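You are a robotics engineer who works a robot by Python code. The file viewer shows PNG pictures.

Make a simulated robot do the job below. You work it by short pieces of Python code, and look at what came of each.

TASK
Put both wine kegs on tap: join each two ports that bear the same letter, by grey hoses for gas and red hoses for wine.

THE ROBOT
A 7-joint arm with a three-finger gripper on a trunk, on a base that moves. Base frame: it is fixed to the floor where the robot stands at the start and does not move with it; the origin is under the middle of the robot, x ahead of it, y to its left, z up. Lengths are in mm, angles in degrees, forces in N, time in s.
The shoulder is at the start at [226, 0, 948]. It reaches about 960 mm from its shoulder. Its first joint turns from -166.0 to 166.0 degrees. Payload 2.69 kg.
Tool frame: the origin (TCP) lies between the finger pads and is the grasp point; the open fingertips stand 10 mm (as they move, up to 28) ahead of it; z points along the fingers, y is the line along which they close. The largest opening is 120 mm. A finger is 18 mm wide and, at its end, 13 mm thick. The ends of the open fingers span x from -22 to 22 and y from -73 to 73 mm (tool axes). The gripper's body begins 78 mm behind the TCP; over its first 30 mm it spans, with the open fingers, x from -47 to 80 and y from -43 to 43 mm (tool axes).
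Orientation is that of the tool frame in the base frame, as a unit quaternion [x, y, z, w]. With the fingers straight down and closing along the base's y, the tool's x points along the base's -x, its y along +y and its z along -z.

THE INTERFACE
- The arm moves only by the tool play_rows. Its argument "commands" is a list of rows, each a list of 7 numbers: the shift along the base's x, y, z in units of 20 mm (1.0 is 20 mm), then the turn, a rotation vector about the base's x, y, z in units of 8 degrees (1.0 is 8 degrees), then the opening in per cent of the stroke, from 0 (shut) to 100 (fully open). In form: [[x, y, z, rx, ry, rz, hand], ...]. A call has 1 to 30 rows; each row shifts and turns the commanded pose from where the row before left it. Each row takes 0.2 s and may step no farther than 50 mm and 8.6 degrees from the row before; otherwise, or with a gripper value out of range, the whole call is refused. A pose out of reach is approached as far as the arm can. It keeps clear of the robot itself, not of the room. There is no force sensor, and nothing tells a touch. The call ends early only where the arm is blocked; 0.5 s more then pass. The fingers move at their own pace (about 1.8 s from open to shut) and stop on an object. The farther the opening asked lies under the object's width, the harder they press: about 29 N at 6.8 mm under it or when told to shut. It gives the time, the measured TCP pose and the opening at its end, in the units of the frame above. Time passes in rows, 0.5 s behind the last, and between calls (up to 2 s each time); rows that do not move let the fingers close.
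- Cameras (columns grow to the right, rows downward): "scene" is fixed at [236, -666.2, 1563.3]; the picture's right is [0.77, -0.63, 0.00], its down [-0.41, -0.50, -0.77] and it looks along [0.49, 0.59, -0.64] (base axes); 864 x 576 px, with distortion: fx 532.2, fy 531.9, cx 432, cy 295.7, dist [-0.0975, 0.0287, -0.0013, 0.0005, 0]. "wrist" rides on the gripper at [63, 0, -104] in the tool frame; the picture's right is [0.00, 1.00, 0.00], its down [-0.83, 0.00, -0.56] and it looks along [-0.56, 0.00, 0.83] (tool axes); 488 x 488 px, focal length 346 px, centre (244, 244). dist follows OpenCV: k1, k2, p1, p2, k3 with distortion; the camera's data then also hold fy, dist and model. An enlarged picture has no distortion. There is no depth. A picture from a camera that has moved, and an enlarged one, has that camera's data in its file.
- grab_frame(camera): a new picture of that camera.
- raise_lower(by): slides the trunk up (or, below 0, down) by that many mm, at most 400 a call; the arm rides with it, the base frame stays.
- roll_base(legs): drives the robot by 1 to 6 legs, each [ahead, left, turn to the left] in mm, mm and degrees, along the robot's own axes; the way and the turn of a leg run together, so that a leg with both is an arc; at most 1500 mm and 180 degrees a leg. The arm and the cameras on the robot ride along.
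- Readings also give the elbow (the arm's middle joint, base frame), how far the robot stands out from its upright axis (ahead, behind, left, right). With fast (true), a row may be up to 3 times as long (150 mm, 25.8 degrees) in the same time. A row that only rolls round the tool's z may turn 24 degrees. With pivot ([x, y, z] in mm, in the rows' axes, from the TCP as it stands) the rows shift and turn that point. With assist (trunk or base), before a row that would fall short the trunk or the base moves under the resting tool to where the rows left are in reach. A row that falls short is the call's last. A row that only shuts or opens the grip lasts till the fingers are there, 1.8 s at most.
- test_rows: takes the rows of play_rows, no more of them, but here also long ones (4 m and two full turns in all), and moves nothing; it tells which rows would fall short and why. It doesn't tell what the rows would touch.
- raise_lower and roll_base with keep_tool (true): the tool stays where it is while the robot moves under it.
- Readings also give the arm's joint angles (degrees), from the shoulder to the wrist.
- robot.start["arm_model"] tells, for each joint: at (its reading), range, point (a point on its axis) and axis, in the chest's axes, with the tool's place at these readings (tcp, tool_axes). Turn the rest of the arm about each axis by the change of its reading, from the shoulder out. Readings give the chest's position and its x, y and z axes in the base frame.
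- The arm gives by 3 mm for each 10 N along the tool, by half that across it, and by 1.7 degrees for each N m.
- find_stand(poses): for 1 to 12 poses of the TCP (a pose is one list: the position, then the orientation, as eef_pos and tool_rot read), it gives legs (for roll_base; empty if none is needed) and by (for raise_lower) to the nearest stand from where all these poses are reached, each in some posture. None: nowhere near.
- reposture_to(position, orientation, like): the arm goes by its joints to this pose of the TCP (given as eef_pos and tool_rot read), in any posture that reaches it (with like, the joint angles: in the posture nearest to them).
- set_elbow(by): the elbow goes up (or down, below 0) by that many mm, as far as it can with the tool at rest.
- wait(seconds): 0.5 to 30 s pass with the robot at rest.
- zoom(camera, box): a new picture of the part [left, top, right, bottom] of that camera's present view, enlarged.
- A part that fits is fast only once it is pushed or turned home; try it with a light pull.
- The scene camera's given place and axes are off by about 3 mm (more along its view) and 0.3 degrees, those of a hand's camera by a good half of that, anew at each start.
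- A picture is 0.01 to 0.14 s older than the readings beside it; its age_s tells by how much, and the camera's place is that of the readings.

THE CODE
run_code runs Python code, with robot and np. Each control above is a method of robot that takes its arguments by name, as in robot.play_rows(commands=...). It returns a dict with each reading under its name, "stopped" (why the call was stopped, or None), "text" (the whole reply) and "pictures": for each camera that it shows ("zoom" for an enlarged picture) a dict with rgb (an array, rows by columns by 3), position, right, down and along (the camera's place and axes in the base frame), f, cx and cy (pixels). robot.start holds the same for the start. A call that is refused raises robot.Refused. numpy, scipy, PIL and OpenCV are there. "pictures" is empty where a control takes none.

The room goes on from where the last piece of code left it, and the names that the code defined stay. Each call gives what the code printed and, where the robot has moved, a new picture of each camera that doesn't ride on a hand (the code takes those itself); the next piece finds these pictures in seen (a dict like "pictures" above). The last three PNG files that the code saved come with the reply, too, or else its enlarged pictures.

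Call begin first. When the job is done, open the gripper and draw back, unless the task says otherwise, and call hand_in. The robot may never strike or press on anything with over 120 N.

Request:
begin()

```text
The code runs in /workdir/runs/start0.
time_s: 0.0
eef_pos: [520.4, -130.8, 1062.8]
tool_rot: [0.0, 1.0, 0.0, 0.0]
finger_gap: 120.0
joint angles: [-40.1, 115.4, 48.7, 108.9, 48.6, 115.2, 92.0]
elbow: [482.5, 181.8, 1122.5]
trunk travel left (down, up): [-525.0, 88.0]
robot x, y, heading: [1.1, -3.7, -0.0]
stands out: [577.0, 306.0, 306.0, 306.0]
chest position: [126.5, 1.4, 948.1]
chest axes: [[1.0, 0.0, 0.0], [0.0, 1.0, 0.0], [0.0, 0.0, 1.0]]
at 0 s; pictures: scene
```

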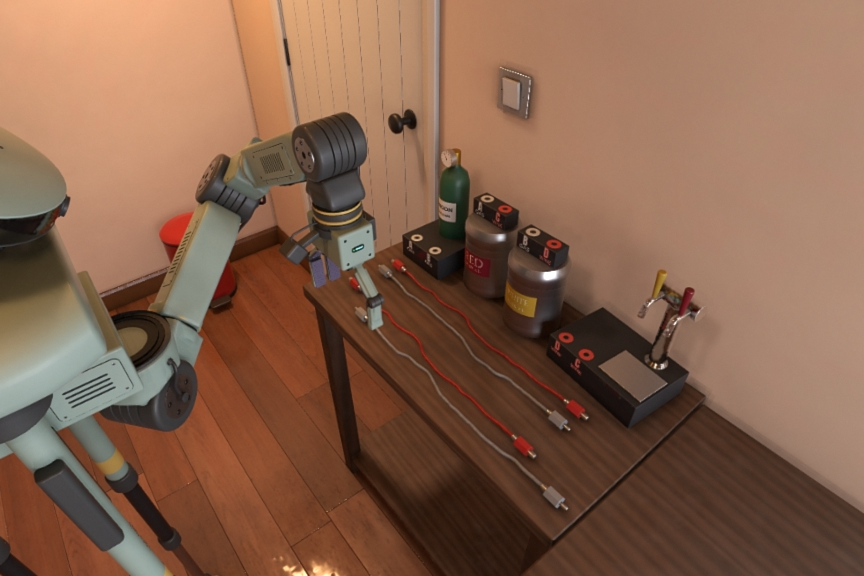

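```python
print({k:v for k,v in robot.start.items() if k not in('pictures',)})
from PIL import Image
import cv2
def save(p,name):
    Image.fromarray(p['rgb']).save(name)
def info(p): return {k:v for k,v in p.items() if k!='rgb'}
print(info(robot.start['pictures']['scene']))
z1=robot.zoom(camera='scene',box=[390,170,590,310]); 
z2=robot.zoom(camera='scene',box=[520,260,720,440]);
w=robot.grab_frame(camera='wrist')
print(info(z1['pictures']['zoom']), z1['pictures']['zoom']['rgb'].shape)
print(info(w['pictures']['wrist']))
save(z1['pictures']['zoom'],'a.png');save(z2['pictures']['zoom'],'b.png');save(w['pictures']['wrist'],'c.png')
```

```text
{'stopped': None, 'text': 'time_s: 0.0\neef_pos: [520.4, -130.8, 1062.8]\ntool_rot: [0.0, 1.0, 0.0, 0.0]\nfinger_gap: 120.0\njoint angles: [-40.1, 115.4, 48.7, 108.9, 48.6, 115.2, 92.0]\nelbow: [482.5, 181.8, 1122.5]\ntrunk travel left (down, up): [-525.0, 88.0]\nrobot x, y, heading: [1.1, -3.7, -0.0]\nstands out: [577.0, 306.0, 306.0, 306.0]\nchest position: [126.5, 1.4, 948.1]\nchest axes: [[1.0, 0.0, 0.0], [0.0, 1.0, 0.0], [0.0, 0.0, 1.0]]', 'time_s': 0.0, 'eef_pos': [520.4, -130.8, 1062.8], 'tool_rot': [0.0, 1.0, 0.0, 0.0], 'finger_gap': 120.0, 'joint angles': [-40.1, 115.4, 48.7, 108.9, 48.6, 115.2, 92.0], 'elbow': [482.5, 181.8, 1122.5], 'trunk travel left (down, up)': [-525.0, 88.0], 'robot x, y, heading': [1.1, -3.7, -0.0], 'stands out': [577.0, 306.0, 306.0, 306.0], 'chest position': [126.5, 1.4, 948.1], 'chest axes': [[1.0, 0.0, 0.0], [0.0, 1.0, 0.0], [0.0, 0.0, 1.0]], 'arm_model': {'at': [-40.12, 115.39, 48.71, 108.88, 48.63, 115.16, 91.95], 'range': [[-164.0, 164.0], [-66.0, 124.0], [-147.0, 147.0], [2.0, 147.0], [-164.0, 164.0], [-115.0, 115.0], [-172.0, 172.0]], 'point': [[100.0, 0.0, 100.0], [100.0, 0.0, 0.0], [174.6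, 62.9, 46.3], [358.1, 182.8, 175.4], [387.7, 89.4, 245.5], [395.0, -132.0, 349.7], [395.0, -132.0, 279.7]], 'axis': [[0.0, 0.0, -1.0], [0.6444, -0.7647, 0.0], [0.6908, 0.5821, 0.4289], [0.6716, -0.297, -0.6787], [0.0298, -0.9046, 0.4253], [0.9994, 0.0332, 0.0007], [0.0007, -0.0001, -1.0]], 'slides': [False, False, False, False, False, False, False], 'tcp': [395.2, -132.0, 114.3], 'tool_axes': [[-1.0, 0.0008, -0.0007], [0.0008, 1.0, -0.0001], [0.0007, -0.0001, -1.0]]}}
{'position': array([ 236. , -666.2, 1563.3]), 'right': array([ 0.7729, -0.6346,  0.    ]), 'down': array([-0.4077, -0.4966, -0.7663]), 'along': array([ 0.4862,  0.5922, -0.6425]), 'f': 532.2, 'cx': 432.0, 'cy': 295.7, 'fy': 531.9, 'dist': array([-0.0975,  0.0287, -0.0013,  0.0005,  0.    ]), 'model': 'radial', 'age_s': 0.029}
{'position': array([ 236. , -666.2, 1563.3]), 'right': array([ 0.7729, -0.6346,  0.    ]), 'down': array([-0.4077, -0.4966, -0.7663]), 'along': array([ 0.4862,  0.5922, -0.6425]), 'f': 2161.8, 'cx': 192.6, 'cy': 516.9, 'age_s': 0.029} (576, 864, 3)
{'position': array([ 456.3, -132.4, 1166.3]), 'right': array([-3.5e-03,  1.0e+00, -8.0e-04]), 'down': array([0.8311, 0.0034, 0.5561]), 'along': array([ 0.5561,  0.0013, -0.8311]), 'f': 346.2, 'cx': 244.0, 'cy': 244.0, 'age_s': 0.035}
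at 0 s; pictures: a.png, b.png, c.png
```

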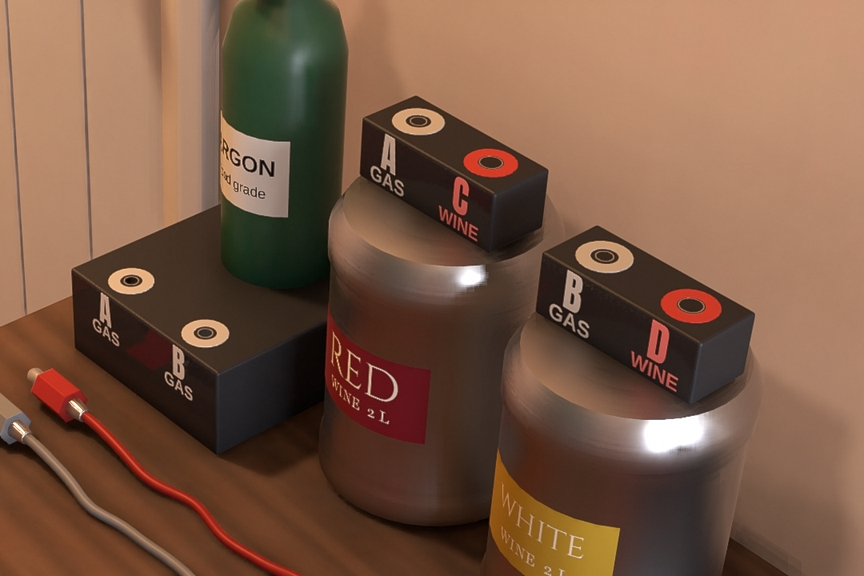

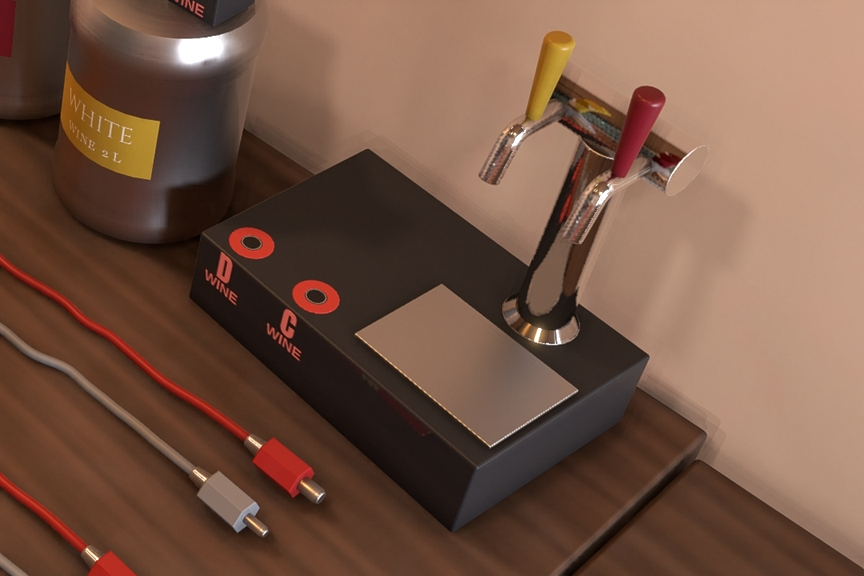

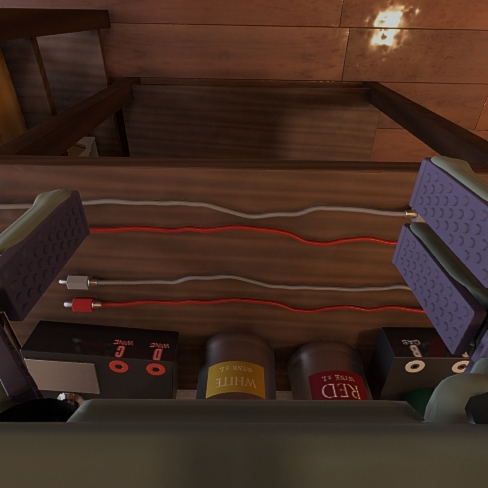

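```python
z3=robot.zoom(camera='scene',box=[480,390,630,520]); 
z4=robot.zoom(camera='scene',box=[330,240,450,340]);
z5=robot.zoom(camera='scene',box=[290,130,730,560]);
save(z3['pictures']['zoom'],'a.png');save(z4['pictures']['zoom'],'b.png');save(z5['pictures']['zoom'],'c.png')
for z in (z1,z2,z3,z4,z5): print(info(z['pictures']['zoom']), z['pictures']['zoom']['rgb'].shape)
```

```text
{'position': array([ 236. , -666.2, 1563.3]), 'right': array([ 0.7729, -0.6346,  0.    ]), 'down': array([-0.4077, -0.4966, -0.7663]), 'along': array([ 0.4862,  0.5922, -0.6425]), 'f': 2161.8, 'cx': 192.6, 'cy': 516.9, 'age_s': 0.029} (576, 864, 3)
{'position': array([ 236. , -666.2, 1563.3]), 'right': array([ 0.7729, -0.6346,  0.    ]), 'down': array([-0.4077, -0.4966, -0.7663]), 'along': array([ 0.4862,  0.5922, -0.6425]), 'f': 1646.0, 'cx': -165.5, 'cy': 112.7, 'age_s': 0.029} (576, 864, 3)
{'position': array([ 236. , -666.2, 1563.3]), 'right': array([ 0.7729, -0.6346,  0.    ]), 'down': array([-0.4077, -0.4966, -0.7663]), 'along': array([ 0.4862,  0.5922, -0.6425]), 'f': 2238.7, 'cx': -98.7, 'cy': -398.9, 'age_s': 0.029} (576, 864, 3)
{'position': array([ 236. , -666.2, 1563.3]), 'right': array([ 0.7729, -0.6346,  0.    ]), 'down': array([-0.4077, -0.4966, -0.7663]), 'along': array([ 0.4862,  0.5922, -0.6425]), 'f': 3051.3, 'cx': 674.0, 'cy': 320.6, 'age_s': 0.029} (576, 864, 3)
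{'position': array([ 236. , -666.2, 1563.3]), 'right': array([ 0.7729, -0.6346,  0.    ]), 'down': array([-0.4077, -0.4966, -0.7663]), 'along': array([ 0.4862,  0.5922, -0.6425]), 'f': 680.2, 'cx': 325.2, 'cy': 219.4, 'age_s': 0.029} (576, 864, 3)
at 0 s; pictures: a.png, b.png, c.png
```

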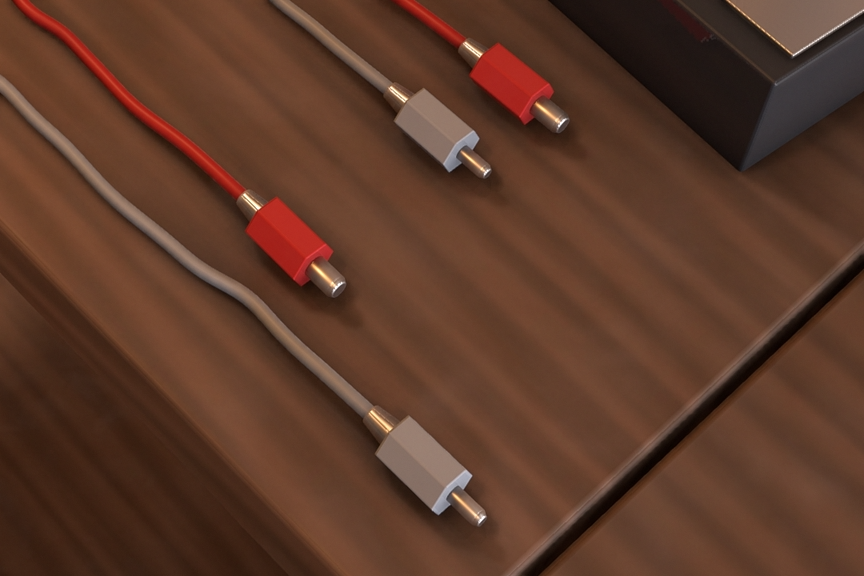

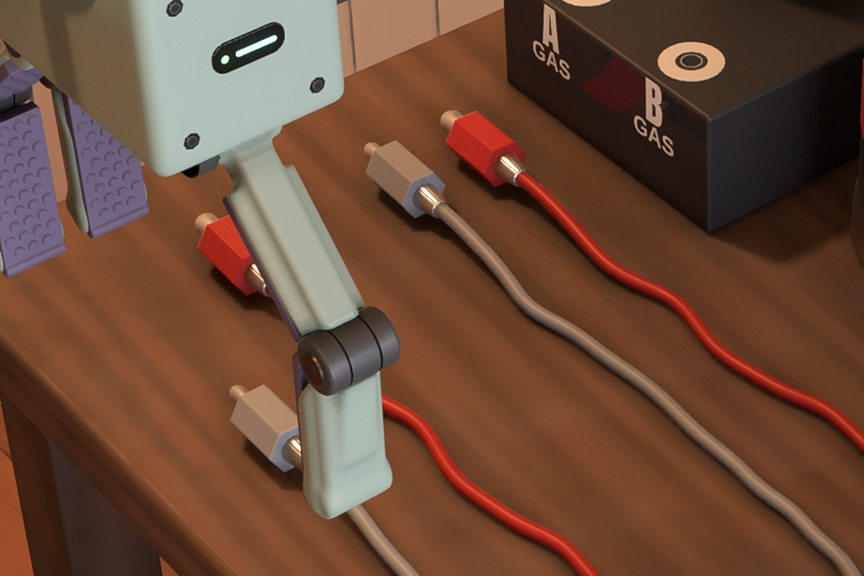

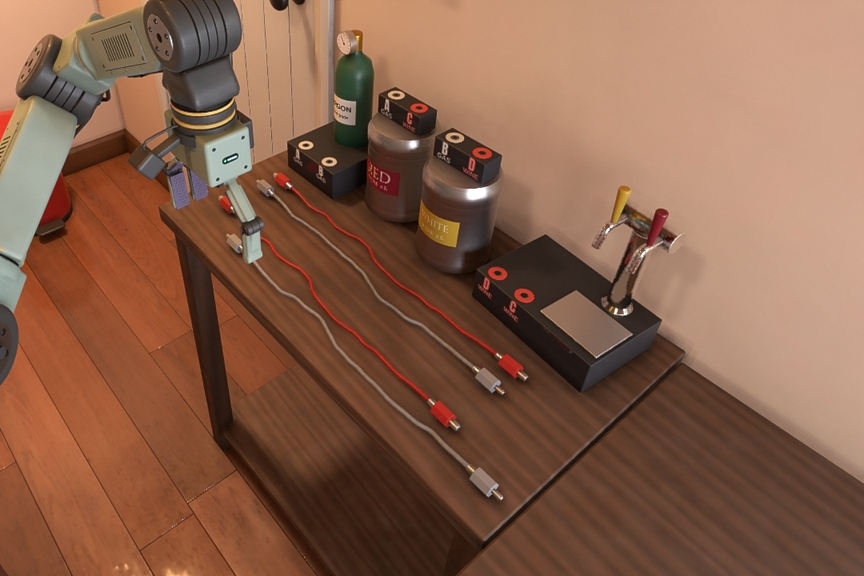

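```python
from scipy.spatial.transform import Rotation as Rot
def ray(p,u,v):
    if 'dist' in p and p.get('dist') is not None:
        K=np.array([[p['f'],0,p['cx']],[0,p.get('fy',p['f']),p['cy']],[0,0,1]])
        x,y=cv2.undistortPoints(np.array([[[u,v]]],float),K,np.array(p['dist'],float))[0,0]
    else:
        x=(u-p['cx'])/p['f'];y=(v-p['cy'])/p['f']
    d=np.array(p['along'])+x*np.array(p['right'])+y*np.array(p['down'])
    return np.array(p['position'],float),d/np.linalg.norm(d)
def tri(*rs):
    A=np.zeros((3,3));b=np.zeros(3)
    for o,d in rs:
        M=np.eye(3)-np.outer(d,d);A+=M;b+=M@o
    X=np.linalg.solve(A,b)
    return X,[round(float(np.linalg.norm(np.cross(X-o,d))),2) for o,d in rs]
def onz(p,u,v,z):
    o,d=ray(p,u,v);return o+d*(z-o[2])/d[2]
def proj(p,X):
    X=np.array(X,float)-p['position']
    x=X@p['right']/(X@p['along']);y=X@p['down']/(X@p['along'])
    if 'dist' in p and p.get('dist') is not None:
        k1,k2,p1,p2,k3=p['dist'];r2=x*x+y*y;c=1+k1*r2+k2*r2*r2+k3*r2**3
        x,y=x*c+2*p1*x*y+p2*(r2+2*x*x),y*c+p1*(r2+2*y*y)+2*p2*x*y
    return np.array([p['cx']+p['f']*x,p['cy']+p.get('fy',p['f'])*y])
np.set_printoptions(precision=2,suppress=True,linewidth=150)
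W=w['pictures']['wrist'];Z1,Z2,Z3,Z4,Z5=[z['pictures']['zoom'] for z in (z1,z2,z3,z4,z5)]
print('tapD',tri(ray(W,156,369),ray(Z2,251,242)))
print('tapC',tri(ray(W,118,366),ray(Z2,315,296)))
print('gasB',tri(ray(W,414,367),ray(Z1,205,333)))
print('gasA',tri(ray(W,458,367),ray(Z1,131,281)))
print('grey tip',tri(ray(W,60,283),ray(Z3,487,173)))
print('red tip',tri(ray(W,63,305),ray(Z3,563,124)))
```

```text
tapD (array([ 903.19, -262.9 ,  839.58]), [1.54, 1.54])
tapC (array([ 895.4 , -318.11,  840.59]), [1.79, 1.79])
gasB (array([890.99, 120.28, 842.69]), [0.66, 0.66])
gasA (array([885.43, 181.82, 847.76]), [1.82, 1.82])
grey tip (array([ 773.86, -390.69,  791.81]), [0.12, 0.12])
red tip (array([ 814.27, -396.57,  795.07]), [0.8, 0.8])
at 0 s; pictures: none, as the robot has not moved
```

```python
AM=robot.start['arm_model']
def fk(q,chest=None,axes=None,full=False):
    R=np.eye(3);t=np.zeros(3);pts=[]
    for i in range(7):
        a=np.array(AM['axis'][i]);a=a/np.linalg.norm(a);p=np.array(AM['point'][i])
        pts.append(R@p+t)
        Ri=Rot.from_rotvec(a*np.radians(q[i]-AM['at'][i])).as_matrix()
        t=t+R@(p-Ri@p);R=R@Ri
    P=R@np.array(AM['tcp'])+t;Rt=R@np.array(AM['tool_axes']).T
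    if chest is not None:
        A=np.eye(3) if axes is None else np.array(axes).T
        P=A@P+chest;Rt=A@Rt;pts=[A@p+chest for p in pts]
    return (P,Rt,pts) if full else (P,Rt)
print(fk(robot.start['joint angles'],np.array(robot.start['chest position']),full=True))
print(fk([0,0,0,0,0,0,0],full=True))
print(fk([0,90,0,0,0,0,0],full=True))
print(fk([0,90,0,45,0,45,0],full=True))
for n,(u,v) in dict(edgeL=(160,207),edgeR=(482,542),backR=(684,352)).items(): print(n,onz(Z5,u,v,780))
for n,(u,v) in dict(R1r=(527,378),G1r=(503,392),R2r=(458,427),G2r=(502,498),R1l=(276,176),G1l=(258,181),R2l=(221,198),G2l=(228,236)).items(): print(n,onz(Z5,u,v,792))
for n,(u,v) in dict(kA=(418,121),kC=(490,162),kB=(604,256),kD=(690,305)).items(): print(n,[onz(Z1,u,v,z) for z in (980,1000,1020)])
print('white keg bottom front',onz(Z2,150,243,780),onz(Z2,55,180,780),onz(Z2,233,190,780))
print('tap box',onz(Z2,454,530,780),onz(Z2,475,466,840),onz(Z2,202,232,840),onz(Z2,368,149,840),onz(Z2,649,355,840))
```

```text
(array([ 521.43, -130.56, 1062.4 ]), array([[-1.,  0.,  0.],
       [ 0.,  1.,  0.],
       [-0.,  0., -1.]]), [array([ 226.5,    1.4, 1048.1]), array([226.5,   1.4, 948.1]), array([301.12,  64.27, 994.42]), array([ 484.64,  184.09, 1123.56]), array([ 514.15,   90.66, 1193.65]), array([ 521.27, -130.77, 1297.8 ]), array([ 521.26, -130.71, 1227.8 ])])
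(array([ 100.1 ,   -0.01, -955.32]), array([[-1., -0.,  0.],
       [-0.,  1., -0.],
       [-0., -0., -1.]]), [array([100.,   0., 100.]), array([100.,   0.,   0.]), array([  99.99,    0.03, -108.01]), array([ 135.35,    0.01, -359.93]), array([ 100.05,   -0.04, -475.11]), array([  99.98,   -0.07, -719.92]), array([ 100.  ,   -0.02, -789.92])])
(array([1055.32,   -0.01,    0.1 ]), array([[ 0.,  0.,  1.],
       [-0.,  1., -0.],
       [-1., -0.,  0.]]), [array([100.,   0., 100.]), array([100.,   0.,   0.]), array([208.01,   0.03,  -0.01]), array([459.93,   0.01,  35.35]), array([575.11,  -0.04,   0.05]), array([819.92,  -0.07,  -0.02]), array([889.92,  -0.02,  -0.  ])])
(array([739.37,   0.05, 500.29]), array([[ 1.,  0., -0.],
       [-0.,  1.,  0.],
       [ 0., -0.,  1.]]), [array([100.,   0., 100.]), array([100.,   0.,   0.]), array([208.01,   0.03,  -0.01]), array([459.93,   0.01,  35.35]), array([566.34,  -0.03,  91.84]), array([739.49,  -0.04, 264.89]), array([739.47,   0.01, 334.89])])
edgeL [617.25 275.18 780.  ]
edgeR [ 602.76 -502.38  780.  ]
backR [1041.59 -507.3   780.  ]
R1r [ 818.76 -395.56  792.  ]
G1r [ 774.91 -389.45  792.  ]
R2r [ 687.2  -387.44  792.  ]
G2r [ 655.46 -485.67  792.  ]
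R1l [828.9  204.09 792.  ]
G1l [793.15 212.82 792.  ]
R2l [710.74 213.17 792.  ]
G2l [662.71 116.26 792.  ]
kA [array([981.09,  50.46, 980.  ]), array([ 955.54,   25.89, 1000.  ]), array([ 930.  ,    1.32, 1020.  ])]
kC [array([980.46,  -4.19, 980.  ]), array([ 954.94,  -26.88, 1000.  ]), array([ 929.41,  -49.58, 1020.  ])]
kB [array([ 959.79, -102.68,  980.  ]), array([ 934.97, -122.  , 1000.  ]), array([ 910.15, -141.32, 1020.  ])]
kD [array([ 959.74, -157.46,  980.  ]), array([ 934.93, -174.9 , 1000.  ]), array([ 910.11, -192.34, 1020.  ])]
white keg bottom front [ 906.69 -185.8   780.  ] [ 902.17 -100.22  780.  ] [ 991.23 -186.81  780.  ]
tap box [ 866.68 -453.28  780.  ] [ 862.92 -452.28  840.  ] [ 887.98 -236.68  840.  ] [1034.24 -254.24  840.  ] [1010.38 -469.81  840.  ]
at 0 s; pictures: none, as the robot has not moved
```

```python
def RR(t,az):
    t=np.radians(t);a=np.radians(az)
    z=np.array([np.cos(t)*np.cos(a),np.cos(t)*np.sin(a),-np.sin(t)])
    x=np.array([np.sin(t)*np.cos(a),np.sin(t)*np.sin(a),np.cos(t)])
    return np.column_stack([x,np.cross(z,x),z])
class S: pass
st=S(); st.grip=100
def upd(r,sync=False):
    st.r=r; st.P=np.array(r['eef_pos'],float); st.R=Rot.from_quat(r['tool_rot']).as_matrix(); st.q=np.array(r['joint angles'])
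    if sync: st.cP=st.P.copy(); st.cR=st.R.copy()
def show(r=None):
    r=r or st.r
    e=np.degrees(Rot.from_matrix(st.R@st.cR.T).as_rotvec())
    print('t',r['time_s'],'P',st.P,'err',st.P-st.cP,'rerr',e,'gap',r['finger_gap'],'q',st.q,'elb',r['elbow'],'trunk',r['trunk travel left (down, up)'],'stop',r['stopped'])
def mkrows(P0,R0,P1,R1,grip,step=30,rstep=6,nmin=1):
    d=np.array(P1,float)-P0; rv=np.degrees(Rot.from_matrix(R1@R0.T).as_rotvec())
    n=max(nmin,int(np.ceil(np.linalg.norm(d)/step-1e-9)),int(np.ceil(np.linalg.norm(rv)/rstep-1e-9)))
    return [list(map(float,list(d/n/20)+list(rv/n/8)+[grip]))]*n
def path_rows(wps,step=30,rstep=6,grip=None,nmin=1):
    g=st.grip if grip is None else grip
    P,R=st.cP,st.cR; rows=[]
    for P1,R1 in wps:
        P1=P if P1 is None else np.array(P1,float); R1=R if R1 is None else R1
        rows+=mkrows(P,R,P1,R1,g,step,rstep,nmin); P,R=P1,R1
    return rows
def play(rows,verbose=True,**kw):
    for i in range(0,len(rows),30):
        ch=rows[i:i+30]
        r=robot.play_rows(commands=ch,**kw)
        for row in ch:
            st.cP=st.cP+np.array(row[:3])*20
            st.cR=Rot.from_rotvec(np.radians(np.array(row[3:6])*8)).as_matrix()@st.cR
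        st.grip=ch[-1][6]
        upd(r)
        if r['stopped']:
            print('STOPPED',r['text']); upd(r,True); raise RuntimeError('stopped')
    if verbose: show()
    return r
def go(wps,step=30,rstep=6,grip=None,nmin=1,verbose=True,**kw):
    return play(path_rows(wps,step,rstep,grip,nmin),verbose,**kw)
def test(wps):
    rows=path_rows(wps,step=1000,rstep=90)
    r=robot.test_rows(commands=rows); print(r['text']); return r
r=robot.raise_lower(by=80); upd(r,True); show()
test([(None,RR(90,270)),([600,-130,1140],RR(80,330)),([700,-130,1130],RR(45,0))])
```

```text
t 1.6 P [ 521.9 -132.6 1141.4] err [0. 0. 0.] rerr [0. 0. 0.] gap 120.0 q [-40.2 115.4  48.7 108.9  48.6 115.1  92. ] elb [483.8, 185.5, 1203.4] trunk [-605.0, 8.0] stop None
every row is in reach
at 2 s; pictures: scene
```

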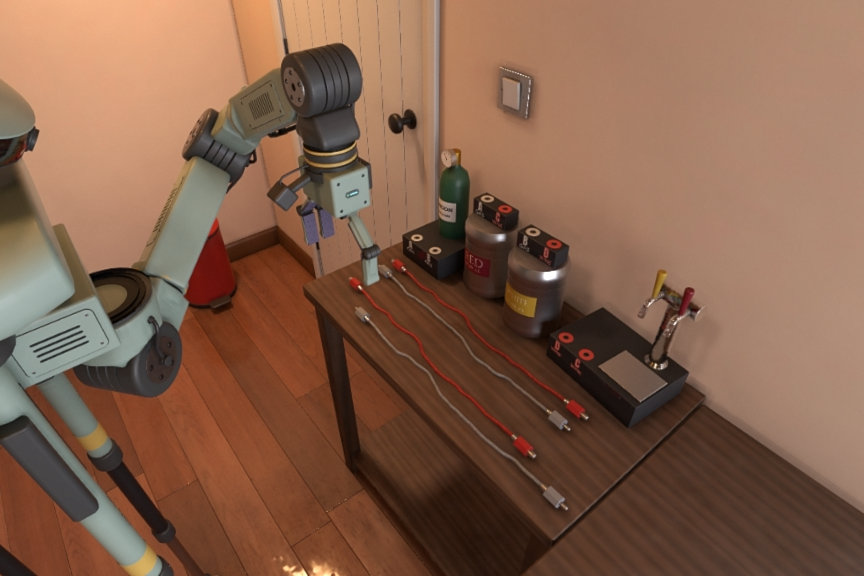

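```python
go([(None,RR(90,270)),([600,-130,1140],RR(80,330)),([760,-100,1130],RR(35,0))],step=40,rstep=8)
def wz(box=None):
    if box is None: r=robot.grab_frame(camera='wrist'); p=r['pictures']['wrist']
    else: r=robot.zoom(camera='wrist',box=[float(b) for b in box]); p=r['pictures']['zoom']
    p['P']=st.P.copy(); p['R']=st.R.copy(); return p
def sz(box):
    r=robot.zoom(camera='scene',box=[float(b) for b in box]); p=r['pictures']['zoom']; p['P']=st.P.copy(); p['R']=st.R.copy(); return p
w1=wz(); save(w1,'a.png'); print(info(w1))
w1z=wz([0,0,488,488]); print(info(w1z),w1z['rgb'].shape); save(w1z,'b.png')
```

```text
t 7.4 P [ 760.3 -100.2 1130.9] err [ 0.3 -0.2  0.9] rerr [ 0.   -0.18 -0.  ] gap 120.0 q [-49.2 109.4  61.5 118.8 112.   88.5 -72.4] elb [468.0, 233.8, 1161.8] trunk [-605.0, 8.0] stop None
{'position': array([ 709.2,  -99.1, 1241.9]), 'right': array([ 0., -1.,  0.]), 'down': array([-0.93, -0.01, -0.36]), 'along': array([ 0.36, -0.  , -0.93]), 'f': 346.2, 'cx': 244.0, 'cy': 244.0, 'age_s': 0.02, 'P': array([ 760.3, -100.2, 1130.9]), 'R': array([[ 0.57,  0.  ,  0.82],
       [ 0.  , -1.  ,  0.  ],
       [ 0.82,  0.  , -0.57]])}
{'position': array([ 709.2,  -99.1, 1241.9]), 'right': array([ 0., -1.,  0.]), 'down': array([-0.93, -0.01, -0.36]), 'along': array([ 0.36, -0.  , -0.93]), 'f': 346.2, 'cx': 244.0, 'cy': 244.0, 'age_s': 0.02, 'P': array([ 760.3, -100.2, 1130.9]), 'R': array([[ 0.57,  0.  ,  0.82],
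       [ 0.  , -1.  ,  0.  ],
       [ 0.82,  0.  , -0.57]])} (488, 488, 3)
at 7 s; pictures: scene, a.png, b.png
```

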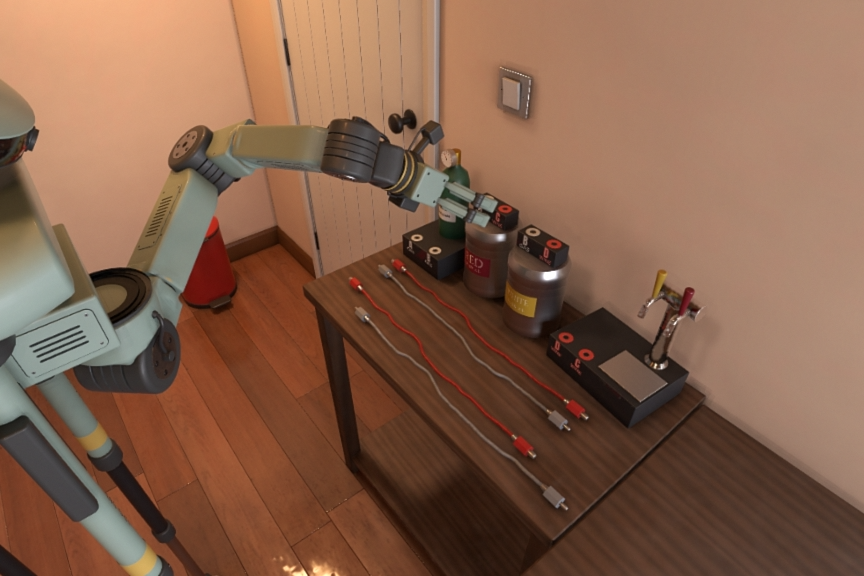

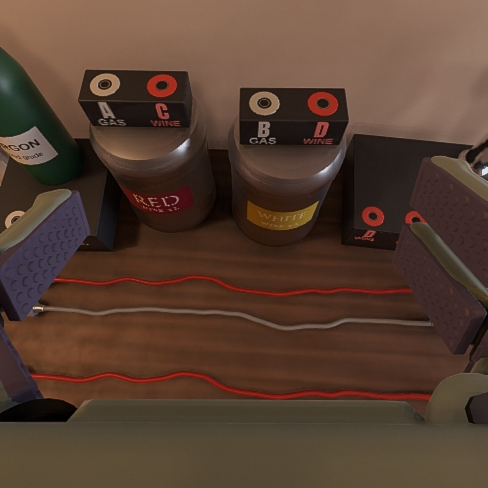

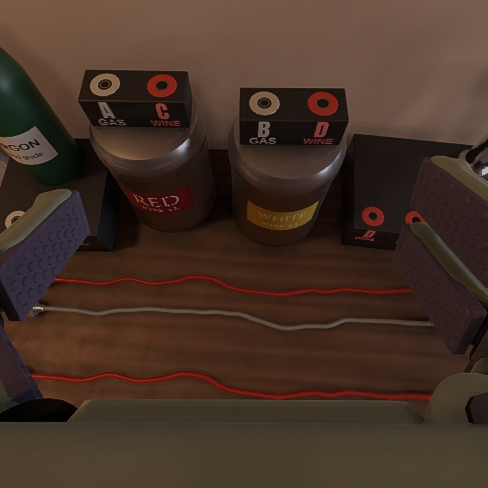

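```python
ports={}
for n,a,b in [('kA',(104,84),(418,121)),('kC',(162,85),(490,162)),('kB',(264,103),(604,256)),('kD',(323,103),(690,305))]:
    X,e=tri(ray(w1,*a),ray(Z1,*b)); ports[n]=X; print(n,X,e)
X,e=tri(ray(w1,372,216),ray(Z2,251,242),ray(W,156,369)); print(X,e); ports['tD']=X
ports['tC']=np.array([895.4,-318.1,840.]);ports['gB']=np.array([891,120.3,842.]);ports['gA']=np.array([891,182,842.])
def wzat(X,half=41):
    p=camnow(); u,v=proj(p,X); u=np.clip(u,half,488-half); v=np.clip(v,half,488-half)
    return wz([u-half,v-half,u+half,v+half])
# hand-eye as given
def he(p): 
    Rc=np.column_stack([p['right'],p['down'],p['along']]); return p['R'].T@(p['position']-p['P']), p['R'].T@Rc
print(he(w1)); W['P']=np.array(robot.start['eef_pos']);W['R']=Rot.from_quat(robot.start['tool_rot']).as_matrix(); print(he(W))
HE=he(w1)
def camnow(P=None,R=None):
    P=st.P if P is None else P; R=st.R if R is None else R
    Rc=R@HE[1]; return dict(position=P+R@HE[0],right=Rc[:,0],down=Rc[:,1],along=Rc[:,2],f=346.2,cx=244.,cy=244.)
a=wzat(ports['kB']);b=wzat(ports['kD']);print(info(a))
def mosaic(ps,name,cols=2,scale=1):
    ims=[p['rgb'] if isinstance(p,dict) else p for p in ps]
    h=max(i.shape[0] for i in ims);w_=max(i.shape[1] for i in ims);rows=(len(ims)+cols-1)//cols
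    M=np.zeros((h*rows,w_*cols,3),np.uint8)
    for k,i in enumerate(ims): M[(k//cols)*h:(k//cols)*h+i.shape[0],(k%cols)*w_:(k%cols)*w_+i.shape[1]]=i
    if scale!=1: M=cv2.resize(M,None,fx=scale,fy=scale,interpolation=cv2.INTER_AREA if scale<1 else cv2.INTER_CUBIC)
    Image.fromarray(M).save(name)
mosaic([a,b],'a.png')
```

```text
kA [961.35  30.25 997.  ] [1.28, 1.28]
kC [959.91 -23.54 997.68] [1.28, 1.28]
kB [ 942.08 -117.2   995.5 ] [0.98, 0.98]
kD [ 942.05 -170.66  995.74] [1.17, 1.17]
[ 904.35 -263.58  839.79] [2.22, 1.41, 2.34]
(array([  61.95,   -1.1 , -105.33]), array([[ 0.01, -0.83, -0.56],
       [ 1.  ,  0.01,  0.  ],
       [ 0.  , -0.56,  0.83]]))
(array([  64.1,   -1.6, -103.5]), array([[ 0.  , -0.83, -0.56],
       [ 1.  ,  0.  ,  0.  ],
       [ 0.  , -0.56,  0.83]]))
{'position': array([ 709.2,  -99.1, 1241.9]), 'right': array([ 0., -1.,  0.]), 'down': array([-0.93, -0.01, -0.36]), 'along': array([ 0.36, -0.  , -0.93]), 'f': 2060.1, 'cx': 126.2, 'cy': 1076.6, 'age_s': 0.02, 'P': array([ 760.3, -100.2, 1130.9]), 'R': array([[ 0.57,  0.  ,  0.82],
       [ 0.  , -1.  ,  0.  ],
       [ 0.82,  0.  , -0.57]])}
at 7 s; pictures: a.png
```

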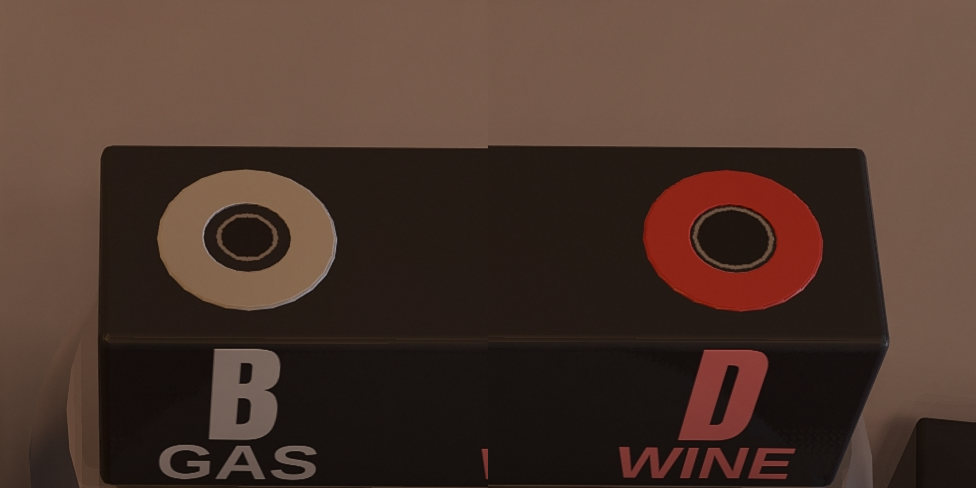

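```python
from scipy.ndimage import map_coordinates, gaussian_filter, gaussian_filter1d
from scipy.optimize import least_squares
def projN(p,X):
    X=np.asarray(X,float)-p['position']; d=X@p['along']
    return np.stack([p['cx']+p['f']*(X@p['right'])/d,p['cy']+p['f']*(X@p['down'])/d],-1)
def samp(im,uv,off=0.5):
    return map_coordinates(im,[uv[...,1]-off,uv[...,0]-off],order=1,mode='constant',cval=np.nan)
def ringfit(p,X0,search=8,r0=13.5,dbg=False):
    im=gaussian_filter(p['rgb'][...,0].astype(float),1.0); z=X0[2]; c=np.array(X0[:2],float)
    ang=np.linspace(0,2*np.pi,90,endpoint=False); U=np.stack([np.cos(ang),np.sin(ang)],-1)
    def pts(c,rs): 
        xy=c+rs[None,:,None]*U[:,None,:]; return np.concatenate([xy,np.full(xy.shape[:2]+(1,),z)],-1)
    best=(-1e9,c)
    for dx in np.arange(-search,search+.1,1.):
        for dy in np.arange(-search,search+.1,1.):
            v=samp(im,projN(p,pts(c+[dx,dy],np.array([r0-1.5,r0+1.5,8.,5.5]))))
            s=np.nansum(np.clip(v[:,0]-v[:,1],-60,60))+0.5*np.nansum(np.clip(v[:,2]-v[:,3],-60,60))
            if s>best[0]: best=(s,c+[dx,dy])
    c=best[1]; r=r0
    for it in range(3):
        w_=2.0 if it==0 else 1.0
        rs=np.arange(r-w_,r+w_,0.04); v=samp(im,projN(p,pts(c,rs)))
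        ok=~np.isnan(v).any(1); v=np.nan_to_num(v)
        g=-np.gradient(gaussian_filter1d(v,2,axis=1),axis=1); k=g.argmax(1)
        ok&=(v[:,:5].mean(1)-v[:,-5:].mean(1)>30)&(k>2)&(k<len(rs)-3)
        if ok.sum()<15: return None
        E=(c+rs[k][:,None]*U)[ok]
        s=least_squares(lambda a:np.linalg.norm(E-a[:2],axis=1)-a[2],[*c,r],loss='cauchy',f_scale=0.1)
        c=s.x[:2];r=s.x[2]
    X=np.array([*c,z]); res=np.abs(s.fun)
    return dict(X=X,r=r,n=int((res<0.3).sum()),uv=projN(p,X),cam=info(p),E=E[res<0.3])
obs=[]
def survey(names,tag):
    out=[]
    for n in names:
        c=camnow(); u,v=proj(c,ports[n])
        if not(15<u<473 and 15<v<390): continue
        d=(ports[n]-c['position'])@c['along']; half=max(41,346*26/d)
        p=wzat(ports[n],half); f=ringfit(p,ports[n])
        if f and f['n']>50:
            f.update(name=n,tag=tag,cP=st.cP.copy(),cR=st.cR.copy(),q=st.q.copy(),rd=st.r,kind='w'); obs.append(f); out.append(p)
            print(tag,n,f['X'],round(f['r'],3),f['n'])
    return out
def szat(X,half=48):
    u,v=proj(robot.start['pictures']['scene'],X); return sz([u-half*1.5,v-half,u+half*1.5,v+half])
ps=survey(ports,0)
k=1
for P,R in [([850,-140,1100],RR(35,0)),([860,0,1100],RR(35,0)),([860,-70,1080],RR(15,0)),([850,-70,1120],RR(50,0))]:
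    go([(P,R)],step=40,rstep=8); ps+=survey(ports,k); p=wz(); print('HE',he(p)[0], 'cmd', st.cR.T@(p['position']-st.cP)); k+=1
mosaic(ps[:24],'a.png',cols=6,scale=0.4)
```

```text
0 kA [962.39  29.35 997.  ] 13.594 90
0 kC [960.93 -23.64 997.68] 13.556 90
0 kB [ 943.15 -117.75  995.5 ] 13.694 90
0 kD [ 942.87 -170.94  995.74] 13.685 90
0 tD [ 905.87 -266.54  839.79] 13.858 90
t 8.5 P [ 849.  -140.1 1101.7] err [-1.  -0.1  1.7] rerr [ 0.1  -0.03  0.05] gap 120.0 q [-37.7 108.4  72.6 103.8 119.2  81.9 -69.6] elb [515.0, 180.8, 1150.9] trunk [-605.0, 8.0] stop None
1 kA [964.05  27.18 997.  ] 13.491 90
1 kC [962.85 -25.61 997.68] 13.453 90
1 kB [ 944.67 -118.82  995.5 ] 13.618 90
1 kD [ 944.52 -171.86  995.74] 13.614 90
1 tD [ 906.32 -267.18  839.79] 13.836 90
HE [  63.6    -0.14 -103.43] cmd [  64.37    0.2  -105.26]
t 9.7 P [ 858.9   -1.2 1101.7] err [-1.1 -1.2  1.7] rerr [-0.05 -0.03 -0.15] gap 120.0 q [-55.1 102.8  67.8 106.5 116.   74.7 -56.1] elb [449.2, 266.7, 1120.4] trunk [-605.0, 8.0] stop None
2 kA [964.69  31.74 997.  ] 13.585 90
2 kC [963.54 -21.11 997.68] 13.544 90
2 kB [ 945.16 -116.46  995.5 ] 13.712 68
2 gB [895.76 120.42 842.  ] 13.754 90
2 gA [896.18 190.02 842.  ] 13.747 90
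HE [  63.43   -0.17 -104.54] cmd [  64.15    0.8  -106.44]
t 10.8 P [ 861.   -68.9 1080.2] err [1.  1.1 0.2] rerr [ 0.28 -0.05 -0.36] gap 120.0 q [-50.6  98.   76.6 118.6 148.1  72.8 -76.5] elb [478.6, 255.3, 1083.4] trunk [-605.0, 8.0] stop None
3 kA [960.91  28.64 997.  ] 13.477 90
3 kC [959.45 -23.9  997.68] 13.422 90
3 kB [ 941.91 -117.63  995.5 ] 13.615 90
3 kD [ 941.65 -170.54  995.74] 13.624 71
3 tD [ 904.29 -267.35  839.79] 13.881 67
3 gB [894.1  118.95 842.  ] 13.748 60
HE [  63.3     1.72 -107.56] cmd [  63.65    0.5  -106.71]
t 12.2 P [ 848.3  -69.8 1120.8] err [-1.7  0.2  0.8] rerr [-0.24  0.23 -0.33] gap 120.0 q [-41.2 108.7  66.2  92.2 102.1  88.5 -52.8] elb [499.6, 196.8, 1156.7] trunk [-605.0, 8.0] stop None
4 kA [965.08  29.64 997.  ] 13.521 90
4 kC [964.   -23.12 997.68] 13.487 90
4 kB [ 945.34 -117.28  995.5 ] 13.63 90
4 kD [ 945.23 -170.3   995.74] 13.618 90
HE [  62.69    0.32 -103.3 ] cmd [  62.31   -0.5  -104.75]
at 12 s; pictures: scene, a.png
```

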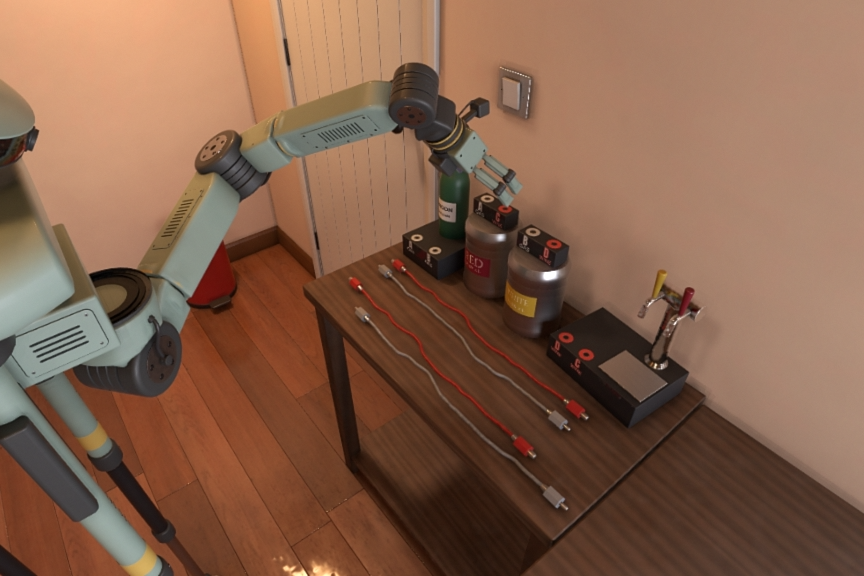

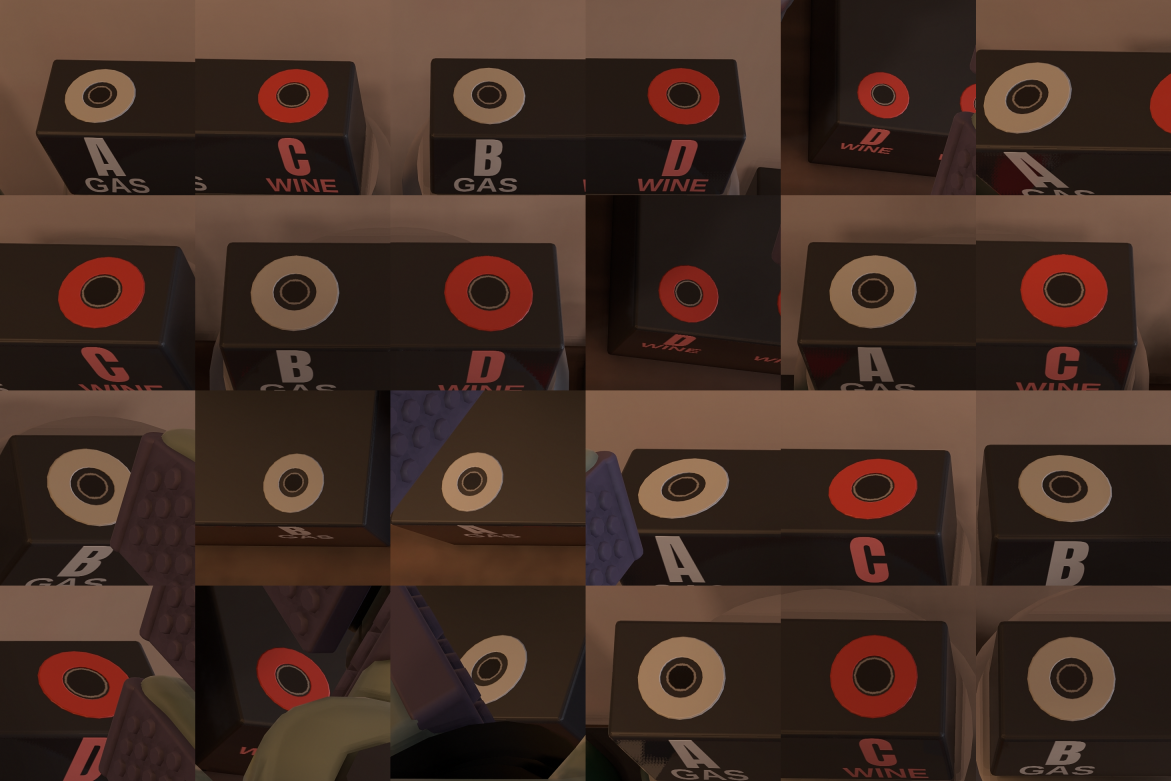

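```python
ports['gA']=np.array([895,189,843.]);ports['gB']=np.array([895,120,843.]);ports['tD']=np.array([905,-266,843.]);ports['tC']=np.array([897,-320,843.])
for P,R in [([800,-290,1080],RR(35,0)),([840,-290,940],RR(15,0)),([850,-290,930],RR(50,0)),([780,-200,960],RR(25,-25))]:
    go([(P,R)],step=40,rstep=8); ps=survey(['tC','tD'],k); p=wz(); print('HE',he(p)[0], 'cmd', st.cR.T@(p['position']-st.cP)); k+=1
    if k==7: save(p,'a.png')
for n in ports:
    p=szat(ports[n]); f=ringfit(p,ports[n])
    if f and f['n']>50:
        f.update(name=n,tag='s',kind='s'); obs.append(f); print('scene',n,f['X'],round(f['r'],3),f['n'])
```

```text
t 13.8 P [ 799.3 -290.7 1079.9] err [-0.7 -0.7 -0.1] rerr [0.15 0.23 0.21] gap 120.0 q [-16.3 109.6  78.1 100.3 123.3  92.5 -82.3] elb [560.3, 63.5, 1156.0] trunk [-605.0, 8.0] stop None
5 tC [ 898.7  -320.44  843.  ] 13.709 90
5 tD [ 904.93 -266.41  843.  ] 13.698 90
HE [  61.8    -0.17 -104.73] cmd [  61.74    1.   -105.  ]
t 15.1 P [ 838.9 -291.3  939.6] err [-1.1 -1.3 -0.4] rerr [ 0.09 -0.3   0.07] gap 120.0 q [ -14.6  101.9  103.3  107.1  157.8   86.1 -105.5] elb [577.3, 56.8, 1096.4] trunk [-605.0, 8.0] stop None
6 tC [ 897.66 -319.67  843.  ] 13.664 90
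6 tD [ 903.84 -265.86  843.  ] 13.656 90
HE [  63.33   -0.44 -104.6 ] cmd [  62.11    1.1  -105.88]
t 16.5 P [ 850.5 -289.7  928.8] err [ 0.5  0.3 -1.2] rerr [0.18 0.38 0.19] gap 120.0 q [-13.8 102.1  89.8  89.2 116.7  81.2 -78.5] elb [577.0, 49.6, 1100.8] trunk [-605.0, 8.0] stop None
7 tC [ 898.54 -319.88  843.  ] 13.615 90
7 tD [ 904.75 -266.22  843.  ] 13.597 90
HE [  62.61   -0.24 -106.03] cmd [  62.91   -0.1  -104.38]
t 18.0 P [ 780.7 -199.8  959.8] err [ 0.7  0.2 -0.2] rerr [0.26 0.04 0.1 ] gap 120.0 q [-47.5  98.5  88.5 128.1 145.1  57.2 -77.9] elb [494.5, 238.7, 1081.9] trunk [-605.0, 8.0] stop None
8 tC [ 897.07 -320.52  843.  ] 13.715 90
8 tD [ 903.38 -266.52  843.  ] 13.691 90
HE [  63.39    0.79 -105.26] cmd [  63.7     0.83 -104.51]
scene kA [959.17  29.13 997.  ] 13.83 86
scene kC [957.58 -25.06 997.68] 13.784 89
scene kB [ 940.24 -118.21  995.5 ] 13.865 87
scene kD [ 940.03 -171.96  995.74] 13.833 90
scene tD [ 901.52 -264.47  843.  ] 13.845 90
scene tC [ 895.42 -318.85  843.  ] 13.824 90
scene gB [891.45 120.58 843.  ] 13.843 90
scene gA [891.71 190.08 843.  ] 13.823 88
at 18 s; pictures: scene, a.png
```

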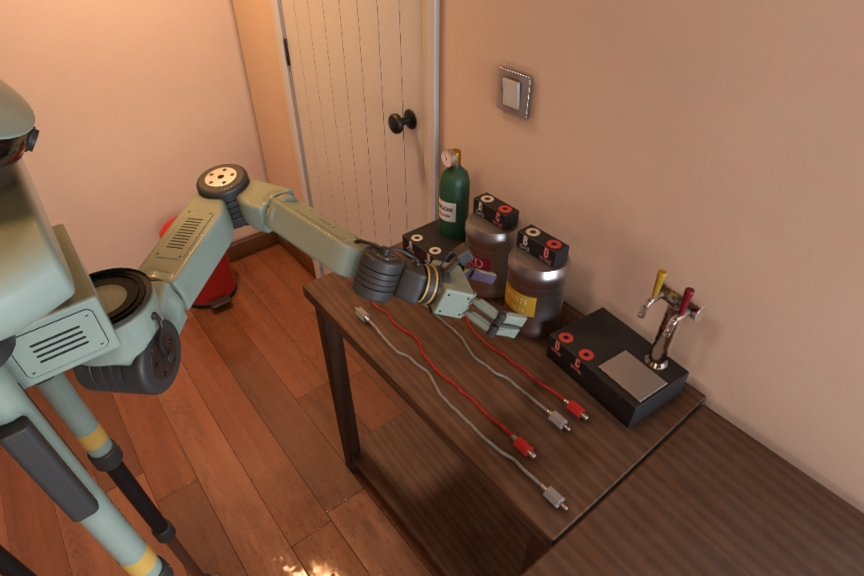

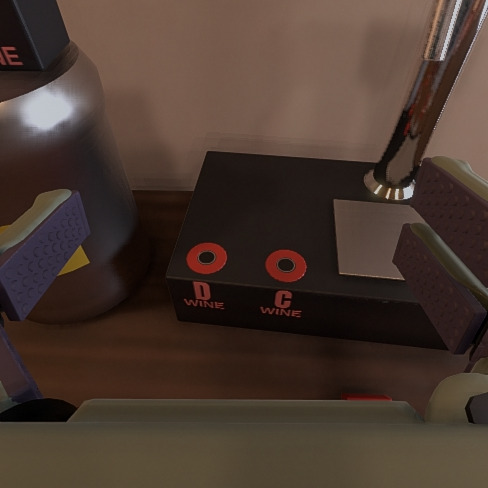

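```python
go([([760,0,1000],RR(35,0))],step=40,rstep=8)
for P,R in [([800,155,980],RR(35,0)),([840,155,940],RR(15,0)),([840,155,930],RR(50,0)),([790,100,950],RR(30,25))]:
    go([(P,R)],step=40,rstep=8); ps=survey(['gA','gB'],k); p=wz(); k+=1
    if k==11: save(p,'a.png')
names=list(ports)
def ba(mode,verbose=True):
    def unpack(x):
        X={n:x[3*i:3*i+3] for i,n in enumerate(names)}; y=x[24:]
        return X,y[0:3],y[3:6],y[6:9],y[9:12],y[12]
    def cam(o,ht,hr,s_t,s_r):
        c=o['cam']; Rc=np.column_stack([c['right'],c['down'],c['along']]); pos=np.array(c['position'])
        if o['kind']=='s': return pos+s_t,Rot.from_rotvec(np.radians(s_r)).as_matrix()@Rc
        d=Rot.from_rotvec(np.radians(hr)).as_matrix()
        if mode=='cam': return pos+Rc@ht,Rc@d
        if mode=='cmd': P,R=o['cP'],o['cR']
        if mode=='eef': P,R=c['P'],c['R']
        return P+R@(HE0[0]+ht),R@HE0[1]@d
    def res(x,raw=False):
        X,ht,hr,s_t,s_r,r=unpack(x); out=[]
        for o in obs:
            pos,Rc=cam(o,ht,hr,s_t,s_r); c=o['cam']
            R0=np.column_stack([c['right'],c['down'],c['along']])
            m=R0.T@(o['X']-c['position'])*r/o['r']   # measured in the camera frame
            e=Rc.T@(X[o['name']]-pos)-m; u=m/np.linalg.norm(m)
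            el=e-u*(u@e); out.append(Rc@e if raw else el+u*(u@e)*(0.5 if o['kind']=='w' else 0.1))
        if raw: return out
        return np.concatenate(out+[ht/2*.5,hr/.3*.5,s_t/3*.5,s_r/.3*.5])
    x0=np.concatenate([np.concatenate([ports[n] for n in names]),np.zeros(12),[13.6]])
    s=least_squares(res,x0); X,ht,hr,s_t,s_r,r=unpack(s.x)
    print(mode,'rms',np.sqrt(np.mean(s.fun**2)),'ht',ht,'hr',hr,'s',s_t,s_r,'r',r)
    if verbose:
        for n in names: print(n,X[n])
    return X,ht,hr,s_t,s_r,r,res(s.x,True)
a_=np.arctan2(0.5561,0.8311)
HE0=(np.array([63.,0,-104]),np.column_stack([[0,1,0],[-np.cos(a_),0,-np.sin(a_)],[-np.sin(a_),0,np.cos(a_)]]))
for m in ('cam','eef','cmd'): out=ba(m,m!='eef')
for o,e in zip(obs,out[-1]): print(o['tag'],o['name'],e)
```

```text
t 19.7 P [ 759.2    0.9 1000.4] err [-0.8  0.9  0.4] rerr [0.05 0.08 0.15] gap 120.0 q [-69.4 106.3  77.9 131.9 122.5  67.5 -76.2] elb [381.9, 307.8, 1138.4] trunk [-605.0, 8.0] stop None
t 21.1 P [800.8 155.1 981.2] err [0.8 0.1 1.2] rerr [-0.    0.08 -0.  ] gap 120.0 q [-83.5 100.6  82.2 120.  117.   50.5 -51.8] elb [300.2, 347.6, 1101.9] trunk [-605.0, 8.0] stop None
9 gA [895.09 190.37 843.  ] 13.686 90
9 gB [894.5 121.2 843. ] 13.702 90
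t 22.2 P [839.8 154.5 941.6] err [-0.2 -0.5  1.6] rerr [ 0.02 -0.21  0.16] gap 120.0 q [-82.3  80.8  88.7 120.9 158.2  43.  -64.1] elb [307.3, 349.1, 969.5] trunk [-605.0, 8.0] stop None
10 gA [895.9  190.39 843.  ] 13.742 90
10 gB [895.4 121.  843. ] 13.752 90
t 23.5 P [839.  154.6 931.7] err [-1.  -0.4  1.7] rerr [-0.11 -0.13 -0.04] gap 120.0 q [-72.1 105.   89.5 104.9 100.5  54.  -41.4] elb [367.6, 322.0, 1125.2] trunk [-605.0, 8.0] stop None
11 gA [894.98 190.75 843.  ] 13.656 90
11 gB [894.52 121.68 843.  ] 13.667 90
t 24.9 P [790.2  99.7 949.3] err [ 0.2 -0.3 -0.7] rerr [0.24 0.04 0.22] gap 120.0 q [-66.3 109.   92.3 127.5 137.7  78.6 -98.6] elb [391.9, 297.5, 1141.3] trunk [-605.0, 8.0] stop None
12 gA [895.27 189.48 843.  ] 13.717 90
12 gB [894.84 120.27 843.  ] 13.731 90
cam rms 0.39396843936952686 ht [-0.07  2.17  0.98] hr [-0.02 -0.15  0.05] s [ 2.45 -2.   -2.29] [ 0.09  0.11 -0.03] r 13.843019349515412
kA [965.88  32.55 990.42]
kC [965.14 -21.32 990.32]
kB [ 944.64 -117.46  990.44]
kD [ 944.43 -171.4   990.4 ]
tD [ 904.01 -265.36  838.41]
tC [ 897.83 -319.72  838.6 ]
gB [894.23 121.45 838.83]
gA [894.9  191.46 838.93]
eef rms 0.46569963828738803 ht [ 1.85  0.78 -1.06] hr [-0.16 -0.2  -0.42] s [ 3.7  -3.01  0.74] [0.08 0.06 0.04] r 13.854101665790987
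cmd rms 0.5530258042951575 ht [-0.86 -1.24 -0.29] hr [-0.05 -0.14 -0.34] s [ 5.35 -2.35 -1.17] [-0.    0.1   0.16] r 13.879764083526927
kA [968.12  35.03 989.63]
kC [967.6  -18.97 989.49]
kB [ 947.43 -115.44  989.57]
kD [ 947.43 -169.62  989.86]
tD [ 906.76 -263.71  838.21]
tC [ 900.75 -318.08  838.65]
gB [896.08 123.98 837.1 ]
gA [896.33 194.22 837.22]
0 kA [ 0.56  0.91 -0.77]
0 kC [ 0.7   0.8  -0.66]
0 kB [ 0.96  0.54 -0.5 ]
0 kD [ 0.97  0.32 -0.05]
0 tD [0.67 0.43 1.67]
1 kA [0.14 0.71 0.8 ]
1 kC [0.3  0.7  0.74]
1 kB [0.57 0.69 0.62]
1 kD [0.6  0.57 0.88]
1 tD [0.51 1.21 2.39]
2 kA [ 0.2  -0.85  0.53]
2 kC [ 0.2  -0.78  0.57]
2 kB [ 0.23 -0.92  0.47]
2 gB [ 0.41 -1.33  1.14]
2 gA [ 0.43 -1.42  1.17]
3 kA [ 0.32  0.44 -0.15]
3 kC [ 0.12  0.35 -0.3 ]
3 kB [-0.12  0.26 -0.57]
3 kD [-0.12 -0.05 -0.69]
3 tD [-1.02  1.16  0.26]
3 gB [0.1  0.83 0.41]
4 kA [-0.48 -0.68 -1.45]
4 kC [-0.62 -0.63 -1.29]
4 kB [-1.   -0.57 -0.86]
4 kD [-1.36 -0.68 -0.23]
5 tC [-1.04 -0.42 -0.03]
5 tD [-1.35 -0.77 -0.32]
6 tC [ 0.06 -1.1  -0.3 ]
6 tD [-0.12 -1.43 -0.71]
7 tC [0.47 0.76 0.  ]
7 tD [ 0.17  0.39 -0.28]
8 tC [0.35 0.68 0.23]
8 tD [0.01 0.53 0.09]
s kA [ 3.97  3.71 -2.93]
s kC [ 2.46  1.92 -1.84]
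s kB [ 3.63  2.55 -2.95]
s kD [ 2.04  1.01 -1.57]
s tD [ 0.62  0.23 -0.69]
s tC [-0.45 -0.16  0.86]
s gB [ 1.02  1.81 -1.69]
s gA [ 0.25  1.11 -0.51]
9 gA [-0.63  0.8  -0.6 ]
9 gB [-0.57  0.67 -0.8 ]
10 gA [-0.26 -0.74  0.47]
10 gB [-0.23 -0.91  0.34]
11 gA [0.3  0.14 0.1 ]
11 gB [0.28 0.07 0.19]
12 gA [ 0.4   0.54 -0.52]
12 gB [ 0.57  0.38 -0.77]
at 25 s; pictures: scene, a.png
```

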